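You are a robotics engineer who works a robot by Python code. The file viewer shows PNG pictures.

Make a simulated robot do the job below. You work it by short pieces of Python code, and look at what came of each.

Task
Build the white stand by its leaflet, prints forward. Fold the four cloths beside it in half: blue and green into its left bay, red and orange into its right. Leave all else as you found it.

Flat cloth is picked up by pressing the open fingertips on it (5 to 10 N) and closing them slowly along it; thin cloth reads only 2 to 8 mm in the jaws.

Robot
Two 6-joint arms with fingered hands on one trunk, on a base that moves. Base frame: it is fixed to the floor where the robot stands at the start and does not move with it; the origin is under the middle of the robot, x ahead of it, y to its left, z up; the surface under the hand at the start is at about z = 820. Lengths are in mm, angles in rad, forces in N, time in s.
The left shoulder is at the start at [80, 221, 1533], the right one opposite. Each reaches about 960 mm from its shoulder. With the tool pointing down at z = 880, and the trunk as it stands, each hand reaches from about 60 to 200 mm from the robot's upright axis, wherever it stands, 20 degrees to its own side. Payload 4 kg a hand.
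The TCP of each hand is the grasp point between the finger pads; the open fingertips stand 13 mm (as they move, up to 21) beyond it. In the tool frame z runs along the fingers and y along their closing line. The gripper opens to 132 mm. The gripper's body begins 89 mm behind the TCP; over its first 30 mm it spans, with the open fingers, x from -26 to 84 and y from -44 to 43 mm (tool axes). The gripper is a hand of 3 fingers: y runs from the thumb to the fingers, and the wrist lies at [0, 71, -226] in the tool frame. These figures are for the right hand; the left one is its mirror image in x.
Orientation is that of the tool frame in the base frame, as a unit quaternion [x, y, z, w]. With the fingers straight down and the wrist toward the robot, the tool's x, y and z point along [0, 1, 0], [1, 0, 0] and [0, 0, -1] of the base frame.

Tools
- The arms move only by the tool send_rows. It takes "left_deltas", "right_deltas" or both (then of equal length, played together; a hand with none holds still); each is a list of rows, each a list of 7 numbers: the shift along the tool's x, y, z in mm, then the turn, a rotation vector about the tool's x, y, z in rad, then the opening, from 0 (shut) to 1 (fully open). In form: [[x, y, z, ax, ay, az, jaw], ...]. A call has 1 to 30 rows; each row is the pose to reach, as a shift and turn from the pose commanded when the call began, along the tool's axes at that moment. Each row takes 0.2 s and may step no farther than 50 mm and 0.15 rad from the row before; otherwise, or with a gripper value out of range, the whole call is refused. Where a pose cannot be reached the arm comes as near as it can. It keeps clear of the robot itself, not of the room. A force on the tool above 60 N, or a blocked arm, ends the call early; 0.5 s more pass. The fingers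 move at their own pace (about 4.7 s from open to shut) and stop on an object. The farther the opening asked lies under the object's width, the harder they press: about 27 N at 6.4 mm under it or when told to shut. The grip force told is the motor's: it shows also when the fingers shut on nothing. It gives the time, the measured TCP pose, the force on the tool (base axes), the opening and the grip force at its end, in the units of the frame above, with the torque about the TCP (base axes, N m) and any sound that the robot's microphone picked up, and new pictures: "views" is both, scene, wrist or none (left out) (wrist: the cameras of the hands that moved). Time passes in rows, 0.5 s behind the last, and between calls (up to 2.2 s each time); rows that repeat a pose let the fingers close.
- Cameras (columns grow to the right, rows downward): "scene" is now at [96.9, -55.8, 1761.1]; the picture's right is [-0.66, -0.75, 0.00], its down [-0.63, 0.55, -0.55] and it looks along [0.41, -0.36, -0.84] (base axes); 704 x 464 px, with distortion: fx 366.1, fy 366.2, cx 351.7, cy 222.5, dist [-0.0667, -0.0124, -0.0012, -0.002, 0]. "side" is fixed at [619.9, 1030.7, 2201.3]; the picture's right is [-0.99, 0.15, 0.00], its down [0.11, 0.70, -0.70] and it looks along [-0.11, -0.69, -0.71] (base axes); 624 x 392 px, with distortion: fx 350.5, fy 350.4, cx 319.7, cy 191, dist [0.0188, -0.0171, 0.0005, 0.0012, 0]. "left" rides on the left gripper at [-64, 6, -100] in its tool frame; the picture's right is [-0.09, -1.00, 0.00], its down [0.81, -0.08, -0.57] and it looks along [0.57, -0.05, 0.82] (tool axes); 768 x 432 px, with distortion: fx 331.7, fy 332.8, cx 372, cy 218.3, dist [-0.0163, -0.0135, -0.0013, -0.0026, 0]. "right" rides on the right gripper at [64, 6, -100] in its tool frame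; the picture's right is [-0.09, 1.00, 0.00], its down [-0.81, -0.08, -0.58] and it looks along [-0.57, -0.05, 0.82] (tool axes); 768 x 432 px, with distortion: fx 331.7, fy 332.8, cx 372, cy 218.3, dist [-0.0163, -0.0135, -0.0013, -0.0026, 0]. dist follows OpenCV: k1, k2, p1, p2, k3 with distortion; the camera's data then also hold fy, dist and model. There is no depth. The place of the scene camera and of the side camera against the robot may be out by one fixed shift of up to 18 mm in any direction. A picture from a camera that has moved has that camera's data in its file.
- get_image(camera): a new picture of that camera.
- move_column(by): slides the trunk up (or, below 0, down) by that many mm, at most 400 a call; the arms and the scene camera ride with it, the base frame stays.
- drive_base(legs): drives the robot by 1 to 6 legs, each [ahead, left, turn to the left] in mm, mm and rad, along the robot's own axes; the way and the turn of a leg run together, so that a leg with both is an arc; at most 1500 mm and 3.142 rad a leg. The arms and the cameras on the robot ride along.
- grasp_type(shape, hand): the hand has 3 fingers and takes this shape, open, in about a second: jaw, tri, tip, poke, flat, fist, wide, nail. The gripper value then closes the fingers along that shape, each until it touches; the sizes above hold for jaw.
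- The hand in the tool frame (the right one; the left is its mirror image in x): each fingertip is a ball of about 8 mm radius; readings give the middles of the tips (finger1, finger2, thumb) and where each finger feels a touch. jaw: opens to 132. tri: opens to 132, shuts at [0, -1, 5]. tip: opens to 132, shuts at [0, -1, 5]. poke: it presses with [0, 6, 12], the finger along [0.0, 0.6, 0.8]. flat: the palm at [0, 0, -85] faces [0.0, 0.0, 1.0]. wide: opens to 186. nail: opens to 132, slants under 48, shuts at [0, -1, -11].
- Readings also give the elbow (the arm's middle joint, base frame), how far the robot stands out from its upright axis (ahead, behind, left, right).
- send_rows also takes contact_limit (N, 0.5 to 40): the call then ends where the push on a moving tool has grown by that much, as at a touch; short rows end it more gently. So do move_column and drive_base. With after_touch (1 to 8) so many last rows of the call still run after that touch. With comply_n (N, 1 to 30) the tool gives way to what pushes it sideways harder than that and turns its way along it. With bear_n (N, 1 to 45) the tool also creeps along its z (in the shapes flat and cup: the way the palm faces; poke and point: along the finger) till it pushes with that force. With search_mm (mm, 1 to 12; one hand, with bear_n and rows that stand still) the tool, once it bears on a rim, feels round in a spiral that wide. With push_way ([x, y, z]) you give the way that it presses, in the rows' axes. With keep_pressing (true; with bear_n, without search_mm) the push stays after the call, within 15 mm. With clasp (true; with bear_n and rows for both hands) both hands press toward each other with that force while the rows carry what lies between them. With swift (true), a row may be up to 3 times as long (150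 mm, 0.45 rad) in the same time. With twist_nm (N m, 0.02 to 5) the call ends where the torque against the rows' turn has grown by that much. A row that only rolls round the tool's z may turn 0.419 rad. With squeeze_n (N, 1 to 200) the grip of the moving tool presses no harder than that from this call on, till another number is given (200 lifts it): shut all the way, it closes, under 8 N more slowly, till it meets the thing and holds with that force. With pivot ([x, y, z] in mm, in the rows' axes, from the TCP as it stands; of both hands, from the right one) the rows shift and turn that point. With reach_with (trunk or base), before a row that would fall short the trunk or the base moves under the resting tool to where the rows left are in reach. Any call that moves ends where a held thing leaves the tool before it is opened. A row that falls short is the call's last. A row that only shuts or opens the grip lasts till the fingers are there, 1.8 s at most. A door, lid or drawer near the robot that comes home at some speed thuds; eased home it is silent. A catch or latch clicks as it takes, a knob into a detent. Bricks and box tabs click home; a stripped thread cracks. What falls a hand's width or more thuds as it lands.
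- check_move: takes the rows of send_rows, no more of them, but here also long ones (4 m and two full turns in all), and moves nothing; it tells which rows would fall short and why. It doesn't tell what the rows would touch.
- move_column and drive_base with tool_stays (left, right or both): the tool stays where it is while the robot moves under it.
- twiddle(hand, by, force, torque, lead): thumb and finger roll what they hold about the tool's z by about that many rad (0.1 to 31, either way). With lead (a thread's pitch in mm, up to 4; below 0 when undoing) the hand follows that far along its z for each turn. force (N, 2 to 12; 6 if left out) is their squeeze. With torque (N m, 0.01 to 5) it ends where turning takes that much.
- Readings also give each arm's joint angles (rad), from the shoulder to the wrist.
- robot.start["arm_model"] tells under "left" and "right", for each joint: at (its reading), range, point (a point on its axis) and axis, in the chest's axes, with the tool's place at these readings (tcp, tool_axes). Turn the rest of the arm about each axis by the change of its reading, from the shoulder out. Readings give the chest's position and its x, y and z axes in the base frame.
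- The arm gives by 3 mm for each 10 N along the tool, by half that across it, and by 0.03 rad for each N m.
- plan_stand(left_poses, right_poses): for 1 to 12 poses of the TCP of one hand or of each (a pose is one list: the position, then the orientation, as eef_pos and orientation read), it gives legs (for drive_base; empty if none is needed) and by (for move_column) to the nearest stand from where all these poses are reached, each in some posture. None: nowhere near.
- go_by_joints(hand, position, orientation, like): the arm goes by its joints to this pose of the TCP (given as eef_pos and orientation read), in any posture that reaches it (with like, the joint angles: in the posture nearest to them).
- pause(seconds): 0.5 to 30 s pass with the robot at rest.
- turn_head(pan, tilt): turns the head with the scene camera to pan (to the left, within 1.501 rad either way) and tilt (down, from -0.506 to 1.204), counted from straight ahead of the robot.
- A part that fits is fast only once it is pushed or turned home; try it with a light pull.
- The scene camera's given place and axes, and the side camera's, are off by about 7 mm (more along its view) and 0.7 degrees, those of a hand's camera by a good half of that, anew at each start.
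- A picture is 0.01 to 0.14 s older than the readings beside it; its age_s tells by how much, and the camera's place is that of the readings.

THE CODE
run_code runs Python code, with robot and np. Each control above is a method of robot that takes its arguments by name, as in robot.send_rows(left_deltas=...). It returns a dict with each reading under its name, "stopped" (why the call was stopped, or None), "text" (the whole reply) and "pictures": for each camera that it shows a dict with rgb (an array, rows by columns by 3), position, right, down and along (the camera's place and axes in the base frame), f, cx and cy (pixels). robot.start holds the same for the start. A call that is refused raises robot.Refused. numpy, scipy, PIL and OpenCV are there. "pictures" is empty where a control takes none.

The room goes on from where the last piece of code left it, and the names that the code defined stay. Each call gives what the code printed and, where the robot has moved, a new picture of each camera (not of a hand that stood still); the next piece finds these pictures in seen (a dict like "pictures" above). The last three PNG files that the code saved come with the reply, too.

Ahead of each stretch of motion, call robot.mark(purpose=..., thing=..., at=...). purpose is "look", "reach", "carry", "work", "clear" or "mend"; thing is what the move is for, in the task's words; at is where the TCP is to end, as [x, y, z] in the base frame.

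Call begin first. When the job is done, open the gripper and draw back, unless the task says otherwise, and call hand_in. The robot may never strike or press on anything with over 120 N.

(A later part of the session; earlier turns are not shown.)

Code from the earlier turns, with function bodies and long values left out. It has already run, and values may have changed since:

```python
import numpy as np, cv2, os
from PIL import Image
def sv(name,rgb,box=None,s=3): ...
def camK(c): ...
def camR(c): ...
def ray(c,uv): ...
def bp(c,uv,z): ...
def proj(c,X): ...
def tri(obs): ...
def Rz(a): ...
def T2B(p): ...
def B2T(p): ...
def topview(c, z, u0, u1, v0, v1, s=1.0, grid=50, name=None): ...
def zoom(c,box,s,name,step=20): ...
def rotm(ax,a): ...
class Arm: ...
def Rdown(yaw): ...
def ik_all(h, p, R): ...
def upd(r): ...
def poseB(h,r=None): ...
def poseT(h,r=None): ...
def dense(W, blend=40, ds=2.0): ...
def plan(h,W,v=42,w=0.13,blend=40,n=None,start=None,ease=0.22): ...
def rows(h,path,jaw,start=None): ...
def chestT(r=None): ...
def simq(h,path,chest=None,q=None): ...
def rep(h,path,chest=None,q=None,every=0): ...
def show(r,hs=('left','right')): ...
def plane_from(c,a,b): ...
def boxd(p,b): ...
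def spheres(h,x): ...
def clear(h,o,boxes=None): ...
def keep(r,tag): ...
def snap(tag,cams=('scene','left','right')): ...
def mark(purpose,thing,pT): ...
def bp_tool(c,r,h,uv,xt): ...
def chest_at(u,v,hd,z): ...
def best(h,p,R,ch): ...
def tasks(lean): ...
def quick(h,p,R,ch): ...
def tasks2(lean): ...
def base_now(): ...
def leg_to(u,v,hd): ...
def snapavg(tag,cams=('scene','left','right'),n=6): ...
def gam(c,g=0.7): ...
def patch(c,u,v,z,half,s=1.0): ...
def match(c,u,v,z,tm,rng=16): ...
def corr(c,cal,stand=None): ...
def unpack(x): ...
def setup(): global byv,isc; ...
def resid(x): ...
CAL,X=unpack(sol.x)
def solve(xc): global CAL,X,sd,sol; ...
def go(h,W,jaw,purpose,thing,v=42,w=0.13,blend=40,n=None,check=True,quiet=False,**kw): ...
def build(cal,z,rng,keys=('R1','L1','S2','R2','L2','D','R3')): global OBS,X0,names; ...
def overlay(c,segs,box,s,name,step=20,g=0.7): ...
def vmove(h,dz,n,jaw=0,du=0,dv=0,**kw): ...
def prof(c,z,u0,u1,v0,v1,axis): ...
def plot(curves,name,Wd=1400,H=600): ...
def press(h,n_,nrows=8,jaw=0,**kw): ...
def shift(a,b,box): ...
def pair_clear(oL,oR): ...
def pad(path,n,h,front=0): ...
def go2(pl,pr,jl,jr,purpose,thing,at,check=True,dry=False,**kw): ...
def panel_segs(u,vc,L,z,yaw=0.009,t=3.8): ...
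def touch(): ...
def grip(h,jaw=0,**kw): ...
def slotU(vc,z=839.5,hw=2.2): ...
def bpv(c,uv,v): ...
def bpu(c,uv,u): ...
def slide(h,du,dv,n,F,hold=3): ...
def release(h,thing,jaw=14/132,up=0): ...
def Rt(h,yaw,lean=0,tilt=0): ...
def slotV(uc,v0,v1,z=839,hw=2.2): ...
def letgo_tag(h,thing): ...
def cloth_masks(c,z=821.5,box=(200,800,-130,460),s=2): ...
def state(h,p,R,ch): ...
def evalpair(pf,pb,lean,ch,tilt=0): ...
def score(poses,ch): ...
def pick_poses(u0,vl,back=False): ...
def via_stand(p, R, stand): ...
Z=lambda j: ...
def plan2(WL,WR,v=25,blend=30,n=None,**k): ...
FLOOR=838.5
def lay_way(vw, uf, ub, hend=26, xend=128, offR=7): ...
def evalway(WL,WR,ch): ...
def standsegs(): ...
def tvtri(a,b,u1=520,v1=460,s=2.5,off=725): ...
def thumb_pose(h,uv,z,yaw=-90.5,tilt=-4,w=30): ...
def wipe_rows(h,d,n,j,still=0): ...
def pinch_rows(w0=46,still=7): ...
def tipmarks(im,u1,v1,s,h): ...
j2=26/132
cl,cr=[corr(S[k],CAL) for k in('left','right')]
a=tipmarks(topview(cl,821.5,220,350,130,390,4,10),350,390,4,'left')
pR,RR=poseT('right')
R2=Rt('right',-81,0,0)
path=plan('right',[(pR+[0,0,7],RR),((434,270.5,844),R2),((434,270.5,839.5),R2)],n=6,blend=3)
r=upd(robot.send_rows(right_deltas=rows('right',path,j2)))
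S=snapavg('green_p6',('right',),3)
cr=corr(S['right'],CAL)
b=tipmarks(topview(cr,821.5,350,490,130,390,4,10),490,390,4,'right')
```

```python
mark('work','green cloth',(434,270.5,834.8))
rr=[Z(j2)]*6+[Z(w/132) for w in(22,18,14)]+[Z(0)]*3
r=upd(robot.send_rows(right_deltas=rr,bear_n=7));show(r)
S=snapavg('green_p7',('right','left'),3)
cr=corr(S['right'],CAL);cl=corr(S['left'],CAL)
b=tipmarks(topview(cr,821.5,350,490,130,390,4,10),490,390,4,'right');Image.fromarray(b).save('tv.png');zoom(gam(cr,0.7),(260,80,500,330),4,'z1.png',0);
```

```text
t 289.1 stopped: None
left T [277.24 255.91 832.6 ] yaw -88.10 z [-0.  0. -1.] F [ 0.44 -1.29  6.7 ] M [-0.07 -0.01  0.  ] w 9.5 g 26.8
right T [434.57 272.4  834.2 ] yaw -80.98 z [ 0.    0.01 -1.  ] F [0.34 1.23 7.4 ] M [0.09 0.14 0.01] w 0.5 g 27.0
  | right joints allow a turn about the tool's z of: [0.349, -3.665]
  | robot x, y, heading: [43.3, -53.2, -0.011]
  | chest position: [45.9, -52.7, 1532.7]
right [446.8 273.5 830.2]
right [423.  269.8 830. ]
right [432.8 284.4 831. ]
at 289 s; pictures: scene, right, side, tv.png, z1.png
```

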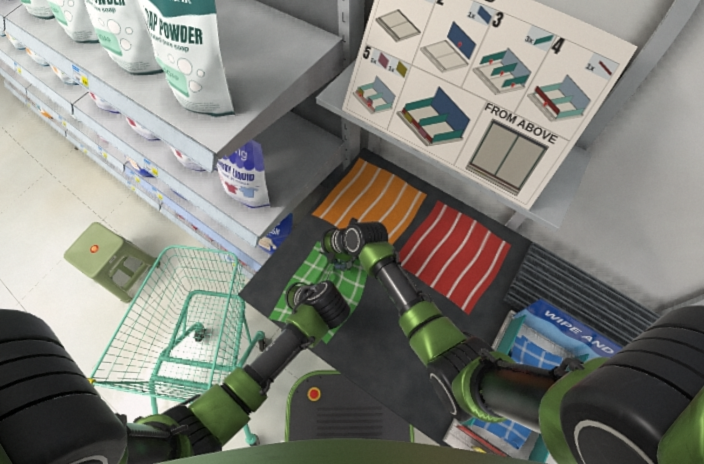

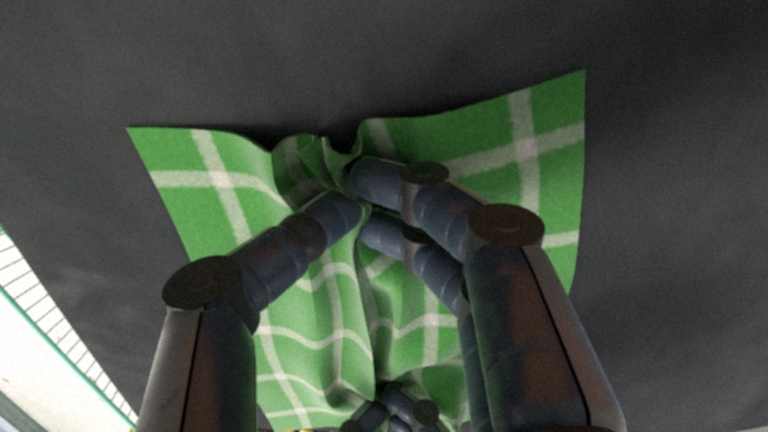

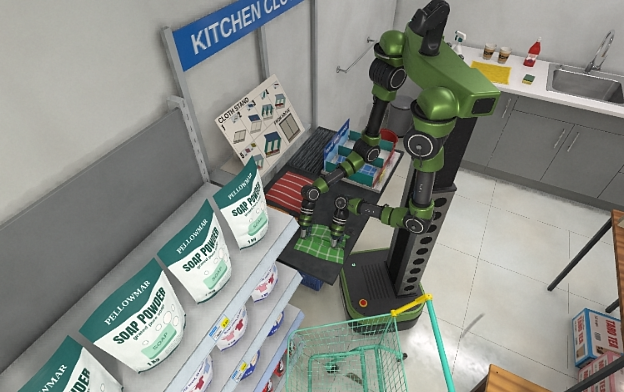

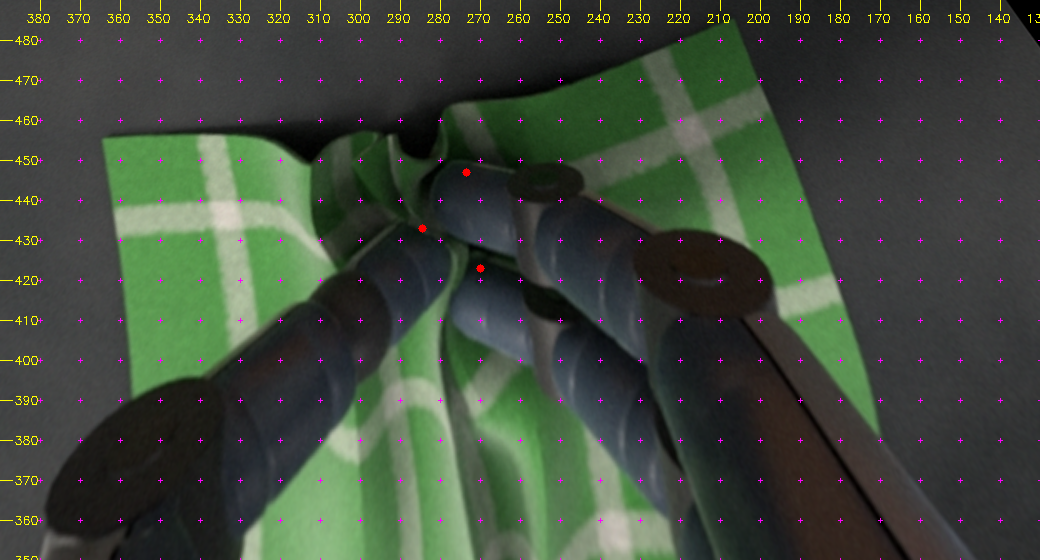

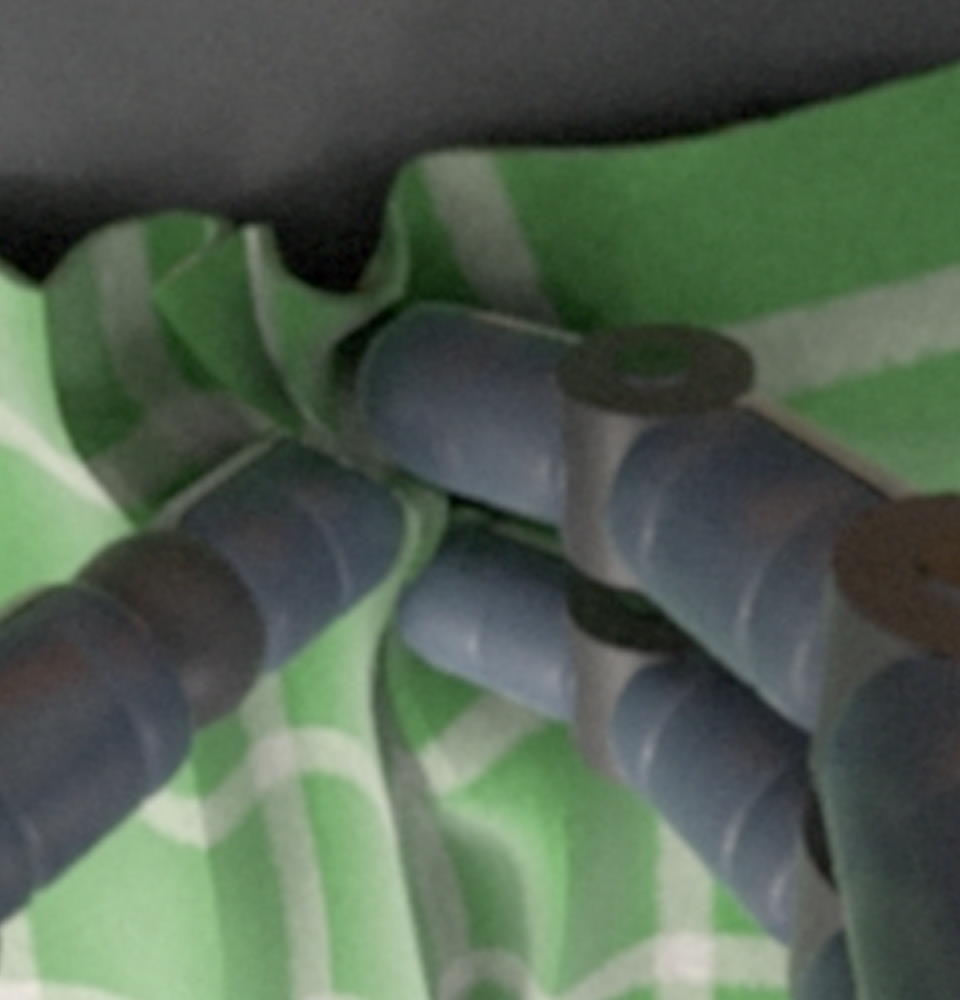

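```python
pL,RL=poseT('left');pR,RR=poseT('right')
WL=[((276,254,880),Rt('left',-89,2,0)),((285,225,988),Rt('left',-90.5,8,0))]
WR=[((442,264,880),Rt('right',-85,-2,0)),((461,226,988),Rt('right',-90.5,-10,0))]
pl,pr=plan2(WL,WR,v=16)
r=go2(pl,pr,0,0,'work','green cloth',WL[-1][0])
```

```text
left 14 rows; err 0.0000 min margins [1.04 0.82 0.42 2.13 0.22 1.52] max dq 0.05710257042270617 end q [-0.83 -0.33  2.15 -0.73 -1.78 -1.48]
right 14 rows; err 0.0000 min margins [1.4  1.07 0.65 2.33 0.86 0.42] max dq 0.06302928919048889 end q [-0.47 -0.08  1.92  0.2  -1.15  2.58]
left clearance {}
right clearance {'leafshelf': (92, 13, 16), 'leaf1': (138, 13, 16)}
between arms 48
t 292.3 stopped: None
left T [288.19 225.68 985.8 ] yaw -90.40 z [ 0.15 -0.01 -0.99] F [11.65  0.3  -1.  ] M [ 0.01 -0.07 -0.05] w 8.9 g 26.4
right T [457.88 224.81 984.9 ] yaw -90.39 z [ 0.16 -0.   -0.99] F [-11.67   0.42  -0.3 ] M [-0.13  0.13  0.07] w 0.3 g 27.0
  | left joints allow a turn about the tool's z of: [1.396, -0.349]
  | right joints allow a turn about the tool's z of: [0.175, -1.396]
  | robot x, y, heading: [43.3, -53.2, -0.011]
  | chest position: [47.0, -52.5, 1532.6]
at 292 s; pictures: scene, right, left, side
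```

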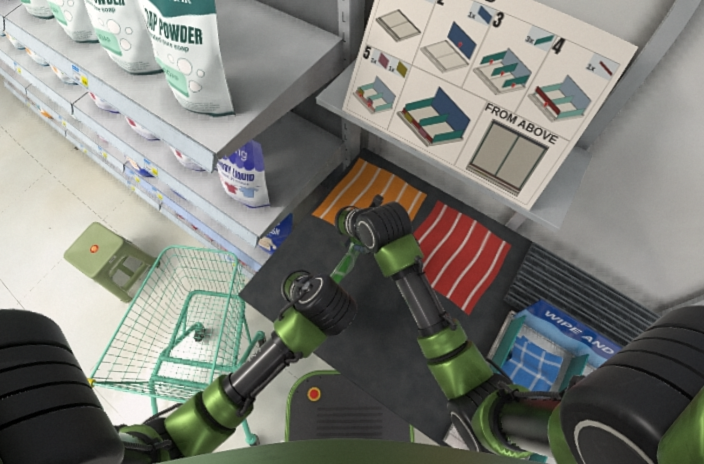

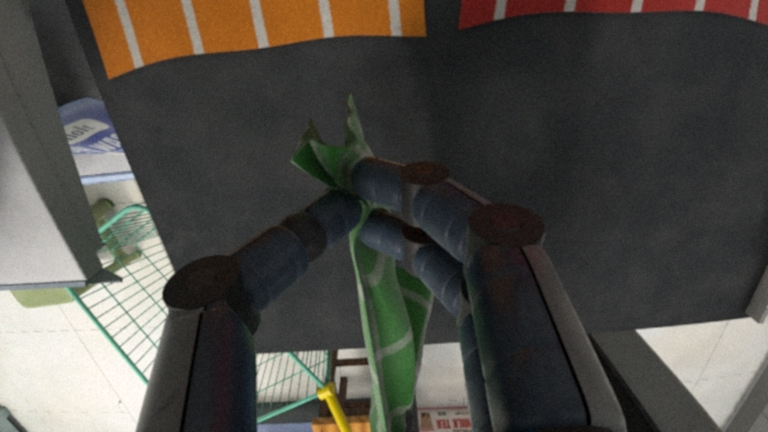

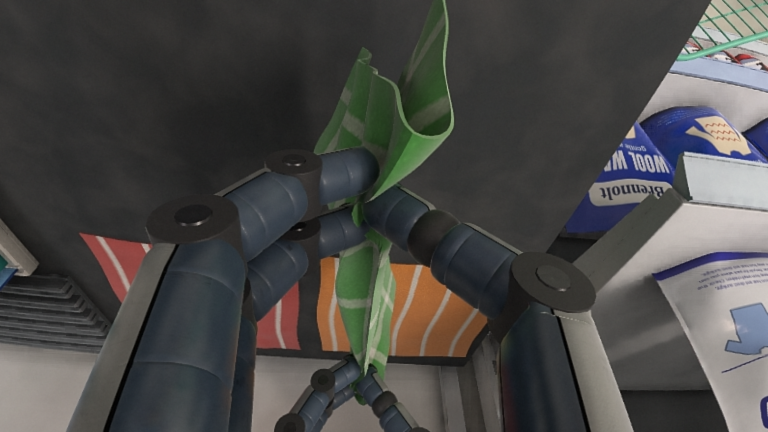

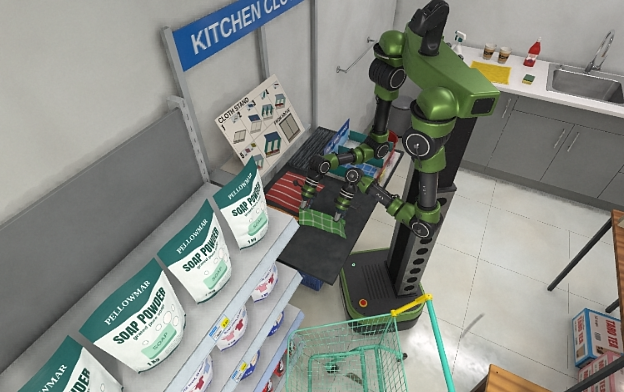

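```python
mark('work','green cloth',(289,225,986))
r=upd(robot.send_rows(left_deltas=wipe_rows('left',(4.5,0,0),2,0),right_deltas=wipe_rows('right',(-4.5,0,0),2,0)));show(r)
S=snapavg('green_hang',('left','right','side','scene'),6)
cl,cr,cd=[corr(S[k],CAL) if k in CAL else S[k] for k in('left','right','side')]
zoom(gam(cd,0.8),(285,175,375,255),10,'z1.png',0);zoom(gam(cl,0.7),(280,0,480,432),2.4,'z2.png',0);zoom(gam(cr,0.6),(260,70,480,432),2.8,'z3.png',0);
```

```text
t 293.5 stopped: None
left T [289.75 225.58 985.8 ] yaw -90.37 z [ 0.14 -0.01 -0.99] F [ 5.43  0.36 -0.9 ] M [-0.02 -0.11 -0.07] w 8.9 g 26.4
right T [455.96 224.9  984.8 ] yaw -90.66 z [ 0.16 -0.01 -0.99] F [-5.18 -0.18 -0.4 ] M [0.06 0.21 0.07] w 0.3 g 26.6
  | left joints allow a turn about the tool's z of: [1.396, -0.349]
  | right joints allow a turn about the tool's z of: [0.175, -1.396]
  | robot x, y, heading: [43.3, -53.2, -0.011]
  | chest position: [46.9, -52.5, 1532.6]
at 294 s; pictures: scene, side, z1.png, z2.png, z3.png
```

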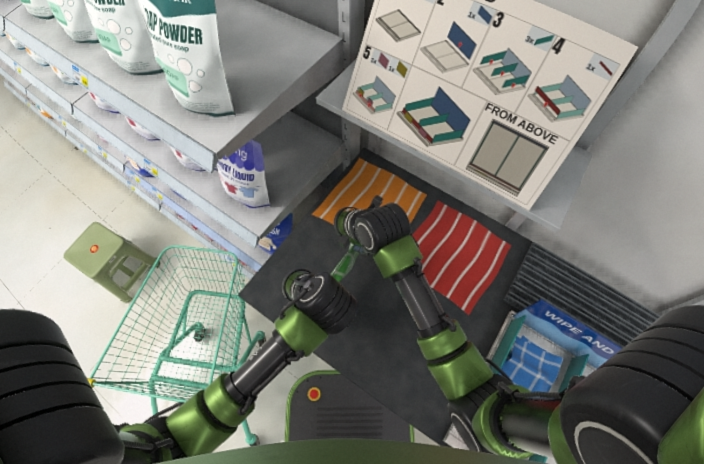

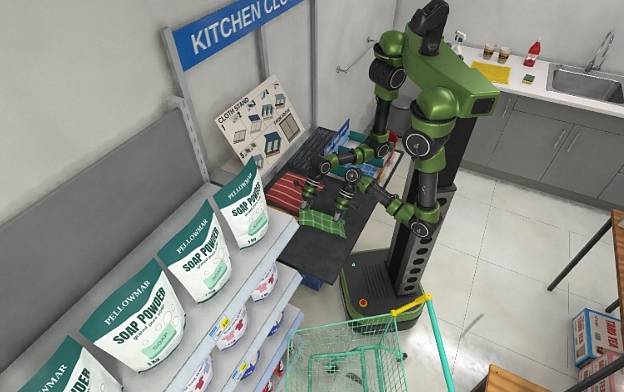

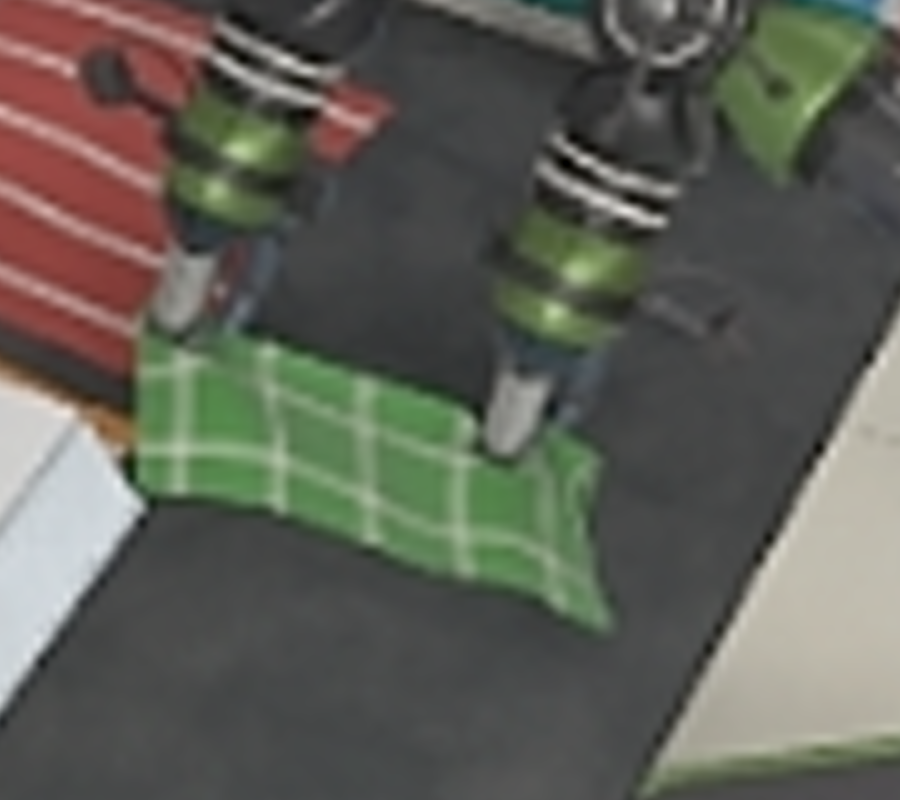

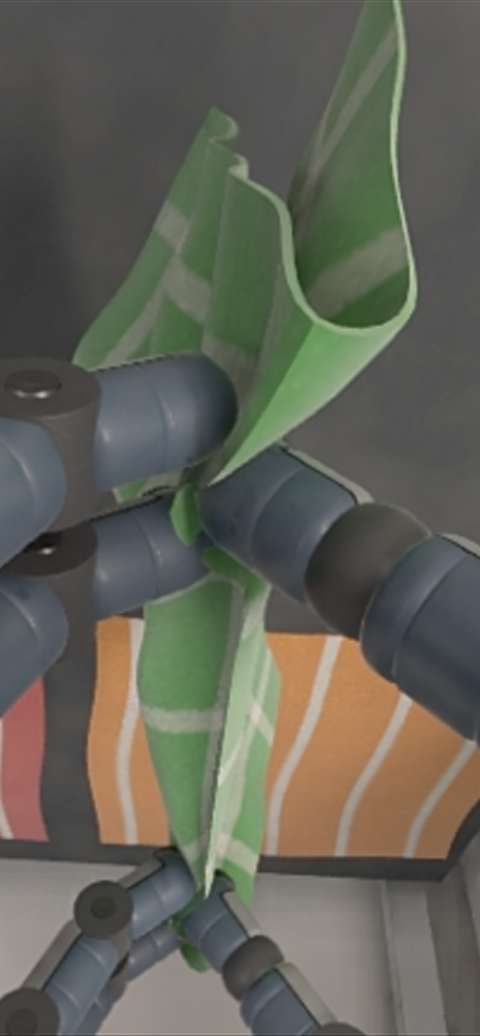

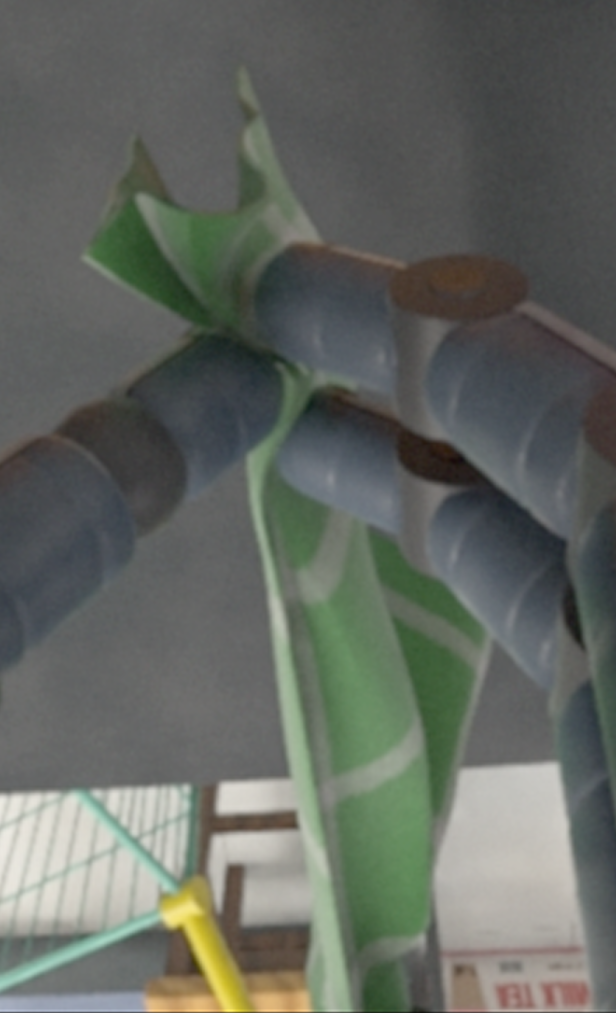

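```python
print(CAL.keys())
for n,o in[('front +v corner',[(cl,(445,-4)),(cd,(346.3,238.2))]),('back +v corner',[(cr,(308.5,118)),(cd,(299,224.4))]),('front top',[(cl,(445,133)),(cd,(345,221))]),('back top',[(cr,(290.5,162)),(cd,(298.8,208.5))])]:
    X,e=tri(o);print(n,B2T(X).round(1),np.round(e,1))
for z in(860,875,890):
    print(z,'front -v',B2T(bp(cl,(369,45),z)).round(),'front +v',B2T(bp(cl,(445,-4),z)).round(),'back -v',B2T(bp(cr,(346,94),z)).round(),'back +v',B2T(bp(cr,(308.5,118),z)).round())
```

```text
dict_keys(['left', 'right', 'scene', 'side', 'shift', 'odo'])
front +v corner [235.5 251.  901.6] [4.4 4.4]
back +v corner [475.9 265.2 882.5] [0.6 0.6]
front top [ 249.7  238.9 1003.8] [1. 1.]
back top [477.5 252.5 985.6] [1.1 1.1]
860 front -v [[275. 220. 860.]] front +v [[246. 259. 860.]] back -v [[486. 242. 860.]] back +v [[473. 270. 860.]]
875 front -v [[271. 220. 875.]] front +v [[244. 257. 875.]] back -v [[487. 241. 875.]] back +v [[475. 267. 875.]]
890 front -v [[267. 220. 890.]] front +v [[242. 254. 890.]] back -v [[489. 239. 890.]] back +v [[477. 264. 890.]]
at 294 s; pictures: none, as the robot has not moved
```

```python
mark('carry','green cloth',(375,-157,985))
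r=upd(robot.drive_base(legs=[leg_to(68,-400,35)]));show(r);print(base_now())
def way(vw,uf,ub,pts,offL=0,offR=0,leanR=-14):
    WL=[((uf,vw-x+offL-0.0085*(uf-400),FLOOR+h),Rt('left',-90.5,10,t)) for x,h,t in pts]
    WR=[((ub,vw-x+offR-0.0085*(ub-400),FLOOR+h),Rt('right',-90.5,leanR,t)) for x,h,t in pts]
    return WL,WR
WL,WR=way(-192.8,327.5,487.5,[(-5,138,-8),(35,114,-14),(66,78,-18)],offL=1.5,offR=-4)
pl,pr=plan2(WL,WR,v=16)
go2(pl,pr,0,0,'carry','green cloth',WL[-1][0],dry=True)
print(evalway(*way(-192.8,326,489,[(66,78,-18),(110,32,-18),(124,52,-28)],1.5,-4),chestT()).round(2))
```

```text
t 296.3 stopped: None
left T [ 290.41 -155.06  984.7 ] yaw -90.97 z [ 0.14 -0.01 -0.99] F [ 4.56 -0.15 -0.8 ] M [ 0.06 -0.09 -0.02] w 8.9 g 26.8
right T [ 455.74 -157.24  984.6 ] yaw -91.02 z [ 0.17 -0.01 -0.99] F [-4.35 -0.31 -0.1 ] M [0.05 0.14 0.09] w 0.3 g 27.6
  | robot x, y, heading: [-177.7, -357.4, -0.021]
  | chest position: [-176.3, -357.4, 1532.6]
(np.float64(66.18675472857161), np.float64(-393.6132156044813), 0.607)
left 12 rows; err 0.0000 min margins [0.97 0.83 0.44 2.14 0.24 1.52] max dq 0.04224603790414694 end q [-0.9  -0.23  1.89 -0.42 -1.6  -1.27]
right 12 rows; err 0.0001 min margins [1.39 0.99 0.64 2.68 0.77 0.41] max dq 0.03098212250256624 end q [-0.39 -0.16  1.81  0.01 -1.2   2.53]
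left clearance {}
right clearance {'leafshelf': (105, 3, 16), 'header': (27, 11, 16)}
between arms 33
[ 0.41  0.47 27.96  8.83 90.75]
at 297 s; pictures: scene, right, left, side
```

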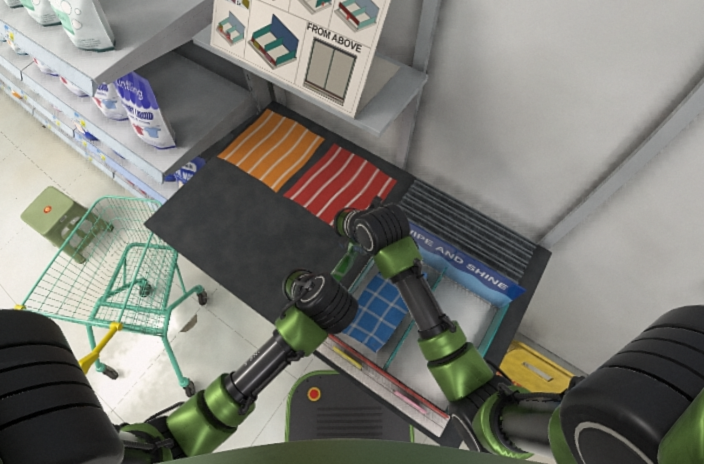

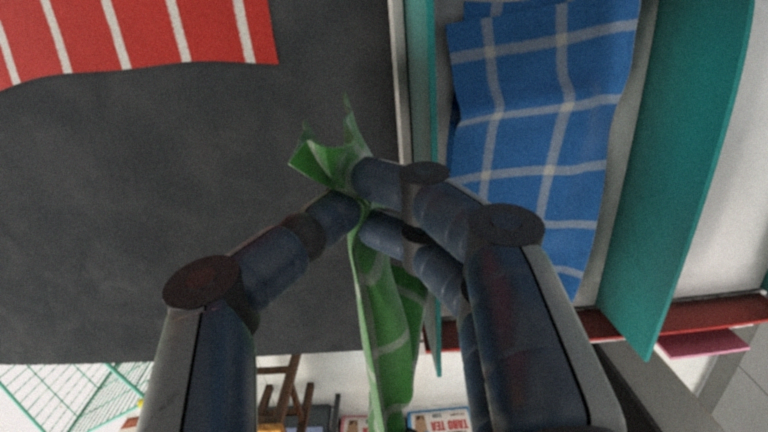

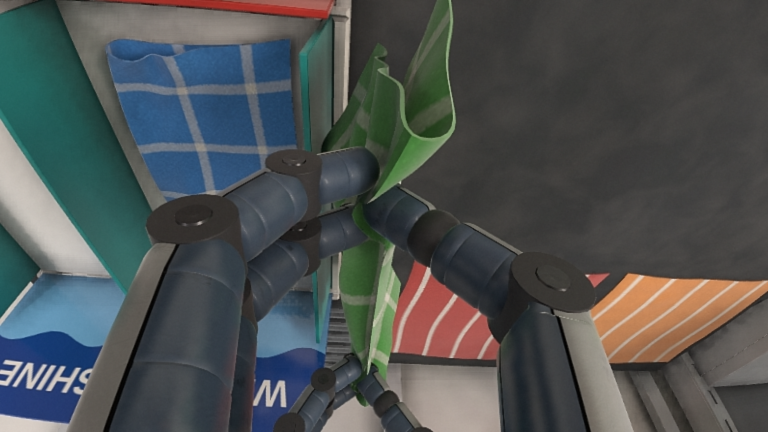

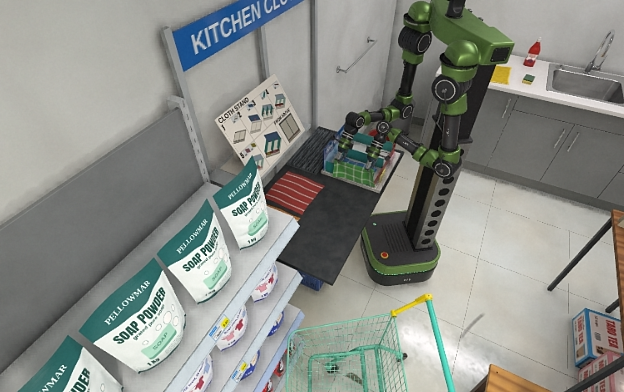

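```python
WL,WR=way(-192.8,327.5,487.5,[(-30,143,-5),(35,114,-14),(66,78,-18)],offL=1.5,offR=-4)
pl,pr=plan2(WL,WR,v=15,blend=15)
r=go2(pl,pr,0,0,'carry','green cloth',WL[-1][0])
S=snapavg('midlay_green',('left','right'),3)
cl,cr=corr(S['left'],CAL),corr(S['right'],CAL)
a=topview(cl,FLOOR+5,240,580,-380,-170,2.5,50);b=topview(cr,FLOOR+5,240,580,-380,-170,2.5,50)
Image.fromarray(np.hstack([a,b])).save('tv.png')
```

```text
left 14 rows; err 0.0000 min margins [0.97 0.83 0.44 2.14 0.24 1.5 ] max dq 0.03429806857003381 end q [-0.9  -0.23  1.89 -0.42 -1.6  -1.27]
right 14 rows; err 0.0001 min margins [1.39 0.99 0.65 2.68 0.77 0.41] max dq 0.031311894614671515 end q [-0.39 -0.16  1.81  0.01 -1.2   2.53]
left clearance {}
right clearance {'leafshelf': (94, 3, 16), 'header': (27, 13, 16)}
between arms 33
t 300.2 stopped: None
left T [ 327.   -259.24  917.2 ] yaw -93.58 z [ 0.16 -0.31 -0.94] F [0.  0.  0.2] M [ 0.09 -0.04 -0.02] w 8.6 g 27.2
right T [ 487.15 -266.04  916.5 ] yaw -95.03 z [ 0.23 -0.31 -0.92] F [-0.37  0.35 -0.3 ] M [-0.03 -0.02 -0.02] w 0.5 g 27.1
  | left joints allow a turn about the tool's z of: [1.396, -0.698]
  | right joints allow a turn about the tool's z of: [0.349, -1.396]
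  | robot x, y, heading: [-177.9, -357.6, -0.021]
  | chest position: [-178.7, -360.4, 1532.6]
at 300 s; pictures: scene, right, left, side, tv.png
```

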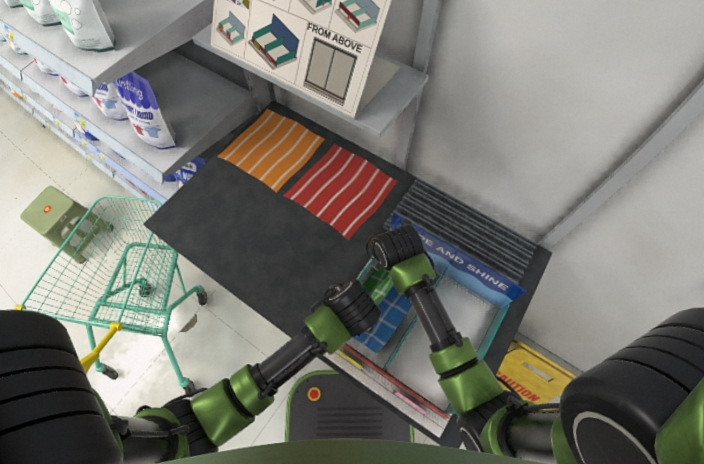

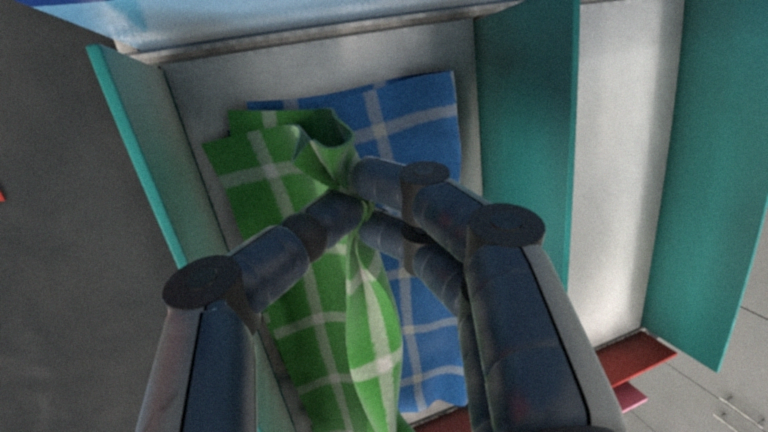

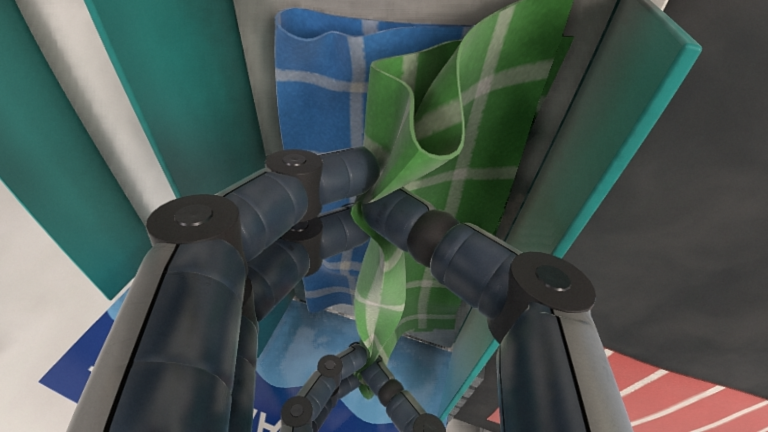

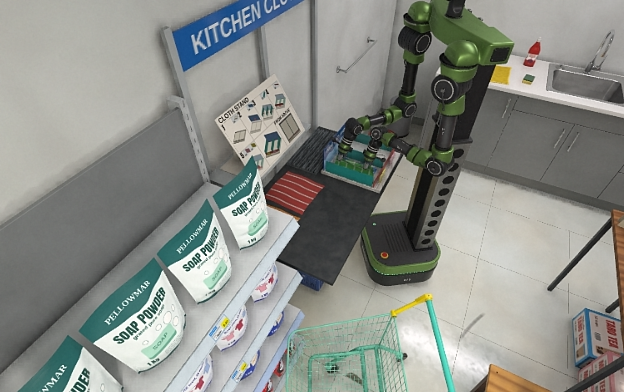

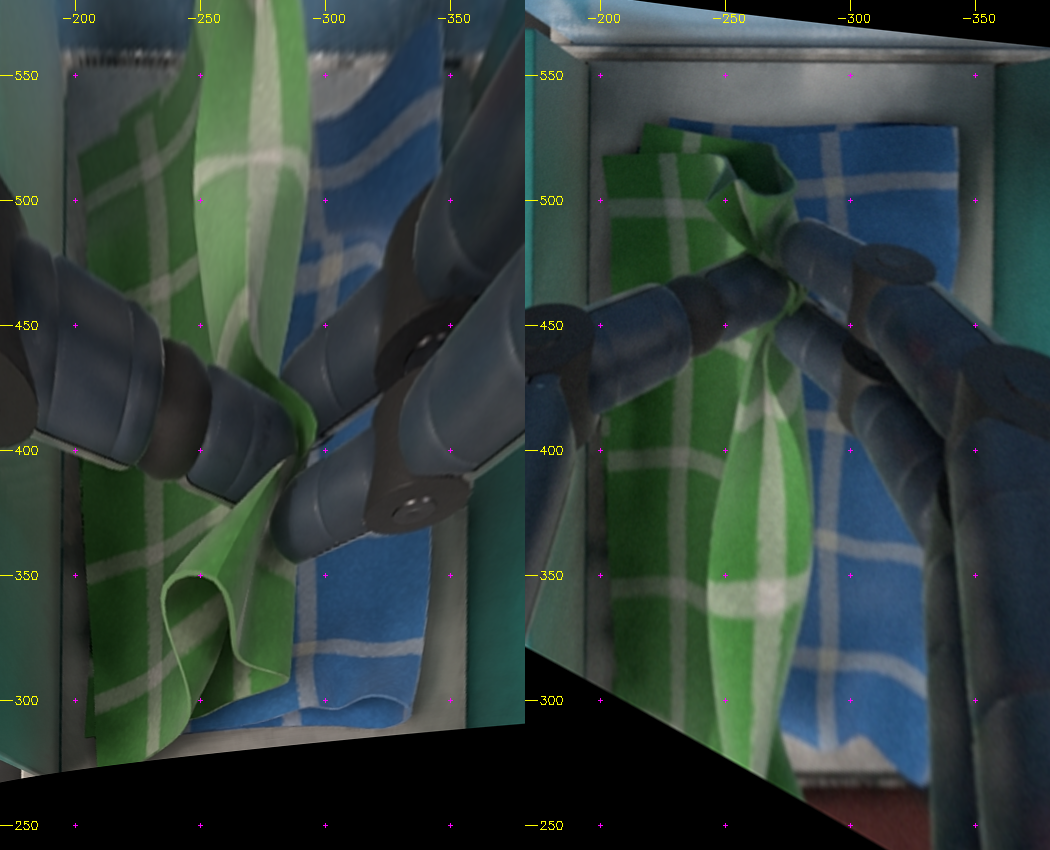

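```python
WL,WR=way(-192.8,327,488,[(114,31,-22)],offL=1.5,offR=-4)
pl,pr=plan2(WL,WR,v=8)
r=go2(pl,pr,0,0,'carry','green cloth',WL[-1][0],contact_limit=6)
```

```text
left 11 rows; err 0.0000 min margins [0.88 0.92 0.68 2.45 0.41 1.73] max dq 0.021082724032002842 end q [-0.99 -0.2   1.71 -0.36 -1.48 -1.14]
right 11 rows; err 0.0001 min margins [1.47 0.94 0.76 2.85 0.81 0.47] max dq 0.01202712255348315 end q [-0.34 -0.21  1.71 -0.01 -1.11  2.49]
left clearance {}
right clearance {'header': (11, 10, 16)}
between arms 29
t 303.7 stopped: None
left T [ 327.51 -305.21  869.6 ] yaw -94.64 z [ 0.16 -0.37 -0.91] F [0.3 0.1 0.4] M [ 0.1  -0.02 -0.03] w 8.6 g 27.3
right T [ 487.66 -311.16  870.4 ] yaw -96.15 z [ 0.22 -0.38 -0.9 ] F [-1.07  0.46  0.5 ] M [-0.07 -0.04  0.02] w 0.5 g 26.5
  | left joints allow a turn about the tool's z of: [1.396, -4.538]
  | right joints allow a turn about the tool's z of: [0.349, -1.571]
  | robot x, y, heading: [-177.9, -357.6, -0.021]
  | chest position: [-179.1, -360.5, 1532.6]
at 304 s; pictures: scene, right, left, side
```

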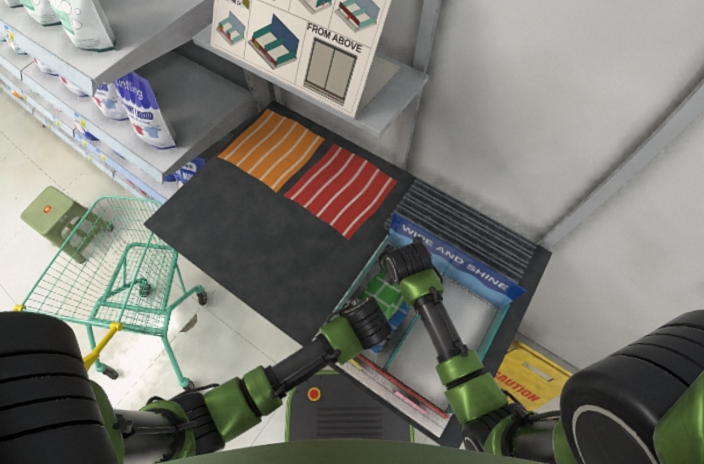

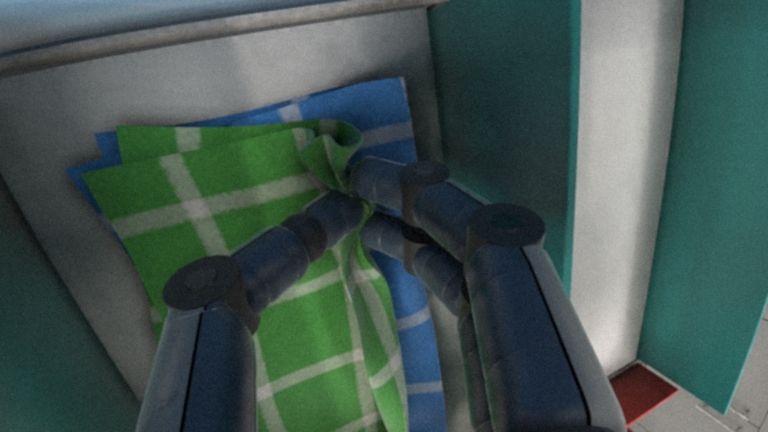

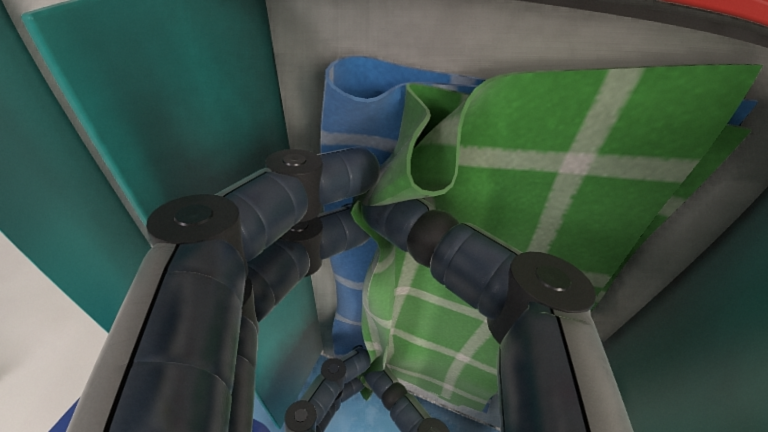

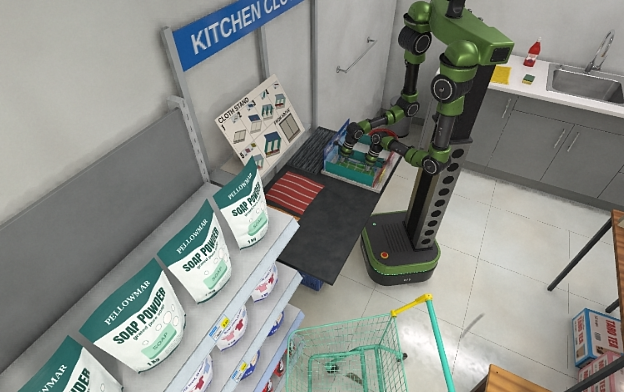

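```python
j=22/132
mark('clear','green cloth',(327,-300,985))
r=upd(robot.send_rows(left_deltas=[Z(j)],right_deltas=[Z(j)]));show(r)
WL,WR=way(-192.8,327,488,[(127,42,-28),(128,75,-28)],offL=0,offR=0)
WL.append(((327,-300,985),Rt('left',-90.5,8,-16)));WR.append(((485,-300,985),Rt('right',-90.5,-12,-16)))
pl,pr=plan2(WL,WR,v=13,blend=10)
r=go2(pl,pr,j,j,'clear','green cloth',WL[-1][0])
S=snapavg('laid_green',('left','right'),4)
cl,cr=corr(S['left'],CAL),corr(S['right'],CAL)
a=topview(cl,FLOOR+6,240,580,-380,-170,2.8,50);b=topview(cr,FLOOR+6,240,580,-380,-170,2.8,50)
Image.fromarray(np.hstack([a,b])).save('tv.png')
```

```text
t 305.2 stopped: None
left T [ 327.37 -305.19  869.5 ] yaw -94.64 z [ 0.16 -0.37 -0.91] F [-0.2  0.1  0.3] M [ 0.08 -0.01 -0.03] w 22.1 g 0.0
right T [ 487.75 -311.46  870.1 ] yaw -96.15 z [ 0.22 -0.38 -0.9 ] F [-0.49  0.51 -0.8 ] M [-0.11 -0.08 -0.01] w 21.9 g 0.1
  | left joints allow a turn about the tool's z of: [1.396, -4.538]
  | right joints allow a turn about the tool's z of: [0.349, -1.571]
  | robot x, y, heading: [-177.9, -357.6, -0.021]
  | chest position: [-179.0, -360.6, 1532.6]
left 13 rows; err 0.0001 min margins [0.83 0.94 0.55 2.4  0.12 1.75] max dq 0.06582486216156247 end q [-1.04 -0.15  2.02 -0.46 -1.89 -1.26]
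right 13 rows; err 0.0000 min margins [1.5  0.92 0.49 2.76 0.61 0.46] max dq 0.052365606708397516 end q [-0.3  -0.23  2.08  0.1  -1.39  2.45]
left clearance {}
right clearance {'header': (10, 3, 16)}
between arms 20
t 308.3 stopped: None
left T [ 327.03 -299.63  984.6 ] yaw -92.87 z [ 0.13 -0.28 -0.95] F [-0.04 -0.28 -0.4 ] M [ 0.09 -0.01 -0.02] w 22.1 g 0.1
right T [ 484.81 -299.75  985.  ] yaw -93.86 z [ 0.2  -0.27 -0.94] F [-0.26  0.18 -1.5 ] M [-0.05 -0.12 -0.01] w 21.6 g 0.0
  | left joints allow a turn about the tool's z of: [1.571, -0.175]
  | right joints allow a turn about the tool's z of: [0.349, -0.873]
  | robot x, y, heading: [-177.9, -357.6, -0.021]
  | chest position: [-179.0, -360.7, 1532.6]
at 308 s; pictures: scene, right, left, side, tv.png
```

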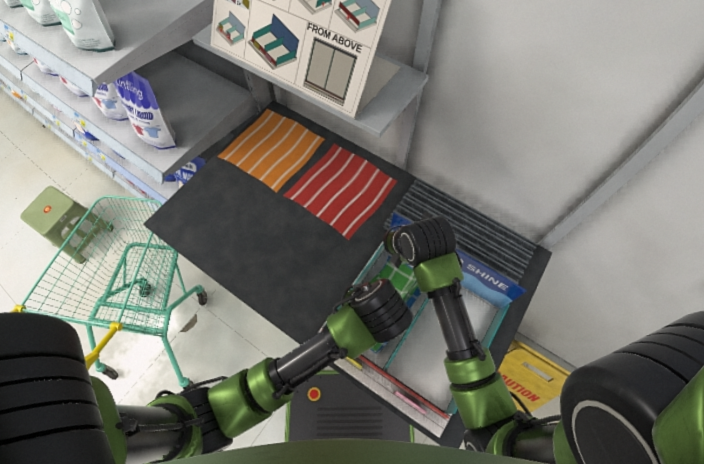

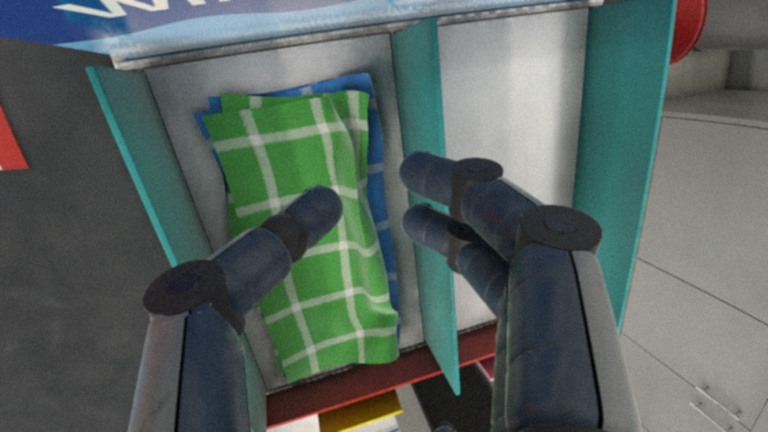

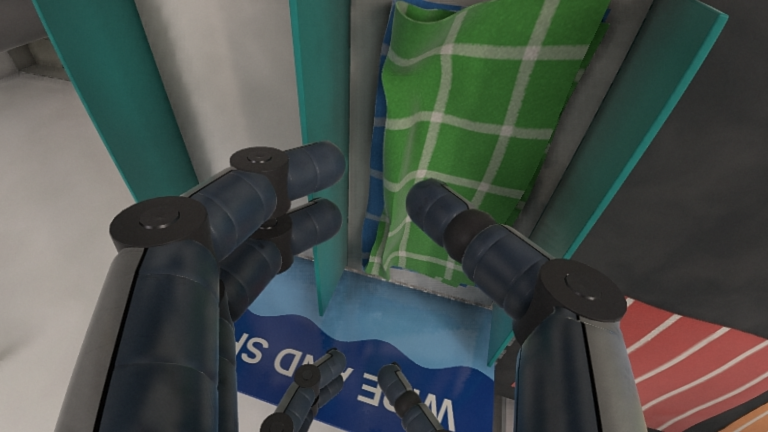

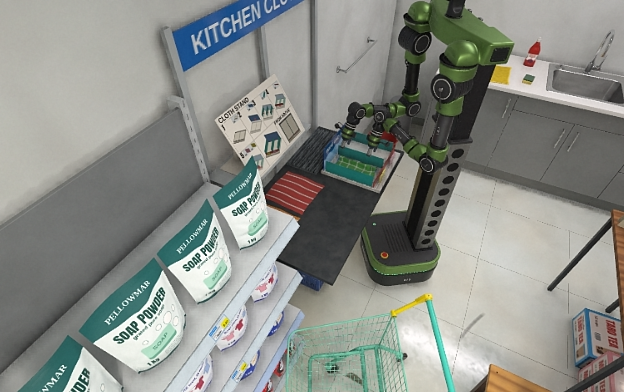

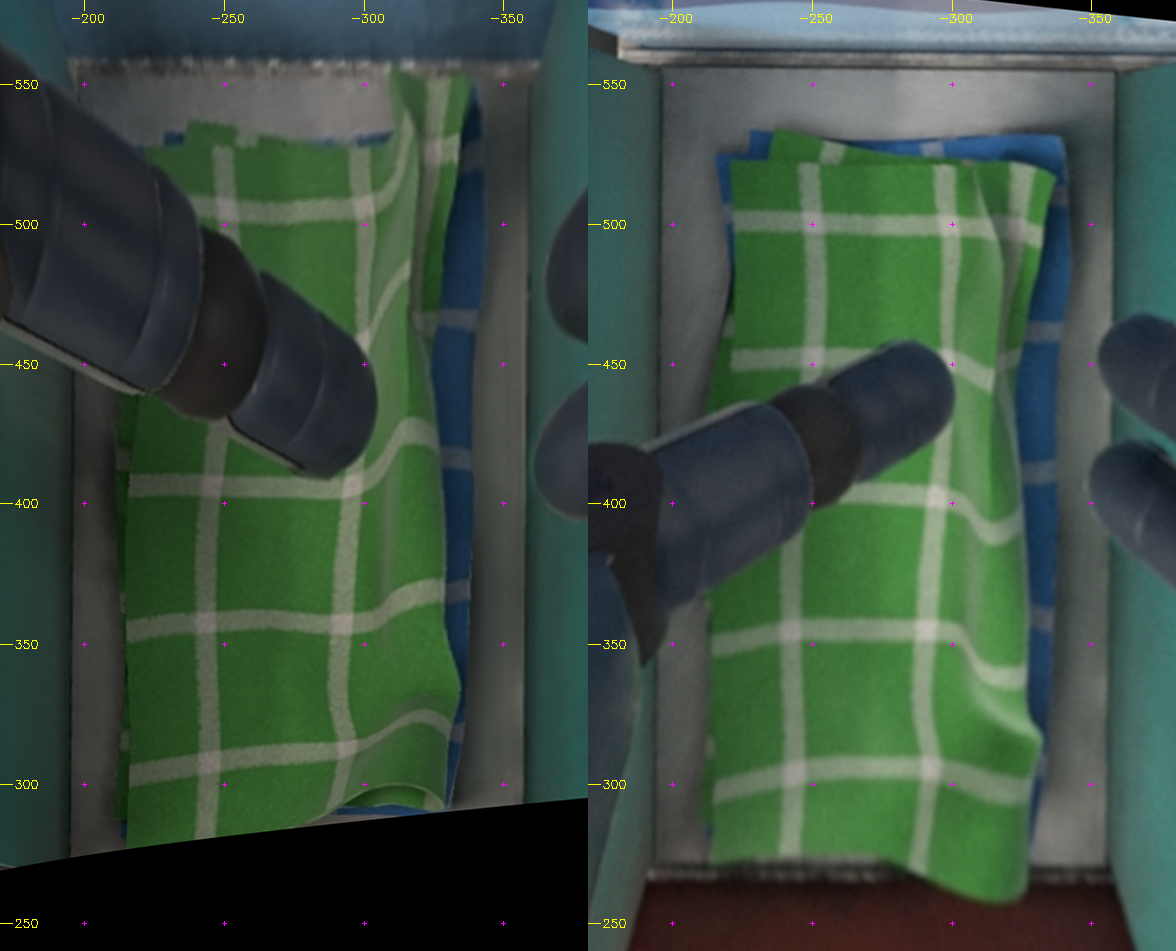

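```python
zoom(gam(cr,0.8),(180,50,420,230),4.5,'z1.png',0);zoom(gam(cl,0.7),(340,0,620,300),3.4,'z2.png',0)
def tvtri2(a,b,z,u1=580,v1=-170,s=2.8,off=588):
    A=T2B(np.array([[u1-a[1]/s,v1-a[0]/s,z]]));B=T2B(np.array([[u1-b[1]/s,v1-(b[0]-off)/s,z]]))
    X,e=tri([(cl,proj(cl,A)[0]),(cr,proj(cr,B)[0])]);return B2T(X).round(1),np.round(e,1)
for n,a,b in[('r4 crest',(408,265),(993,385)),('r3 crest',(415,428),(1000,533)),('r2 crest',(425,590),(1005,678)),('r5 mid',(433,152),(1022,232)),('r5 +50',(362,207),(948,226)),('r2 +50',(343,622),(926,630)),('r2+100',(207,622),(790,630))]:
    print(n,*tvtri2(a,b,FLOOR+6))
```

```text
r4 crest [ 453.2 -310.5  875.5] [0.2 0.2]
r3 crest [ 405.2 -313.1  872.7] [0.2 0.2]
r2 crest [ 356.4 -316.1  869.1] [1. 1.]
r5 mid [ 499.9 -320.7  865.8] [0.4 0.4]
r5 +50 [ 499.9 -298.5  849.9] [0.3 0.3]
r2 +50 [ 356.7 -291.5  847. ] [0.9 0.9]
r2+100 [ 356.8 -243.4  846.9] [0.9 0.9]
at 308 s; pictures: z1.png, z2.png
```

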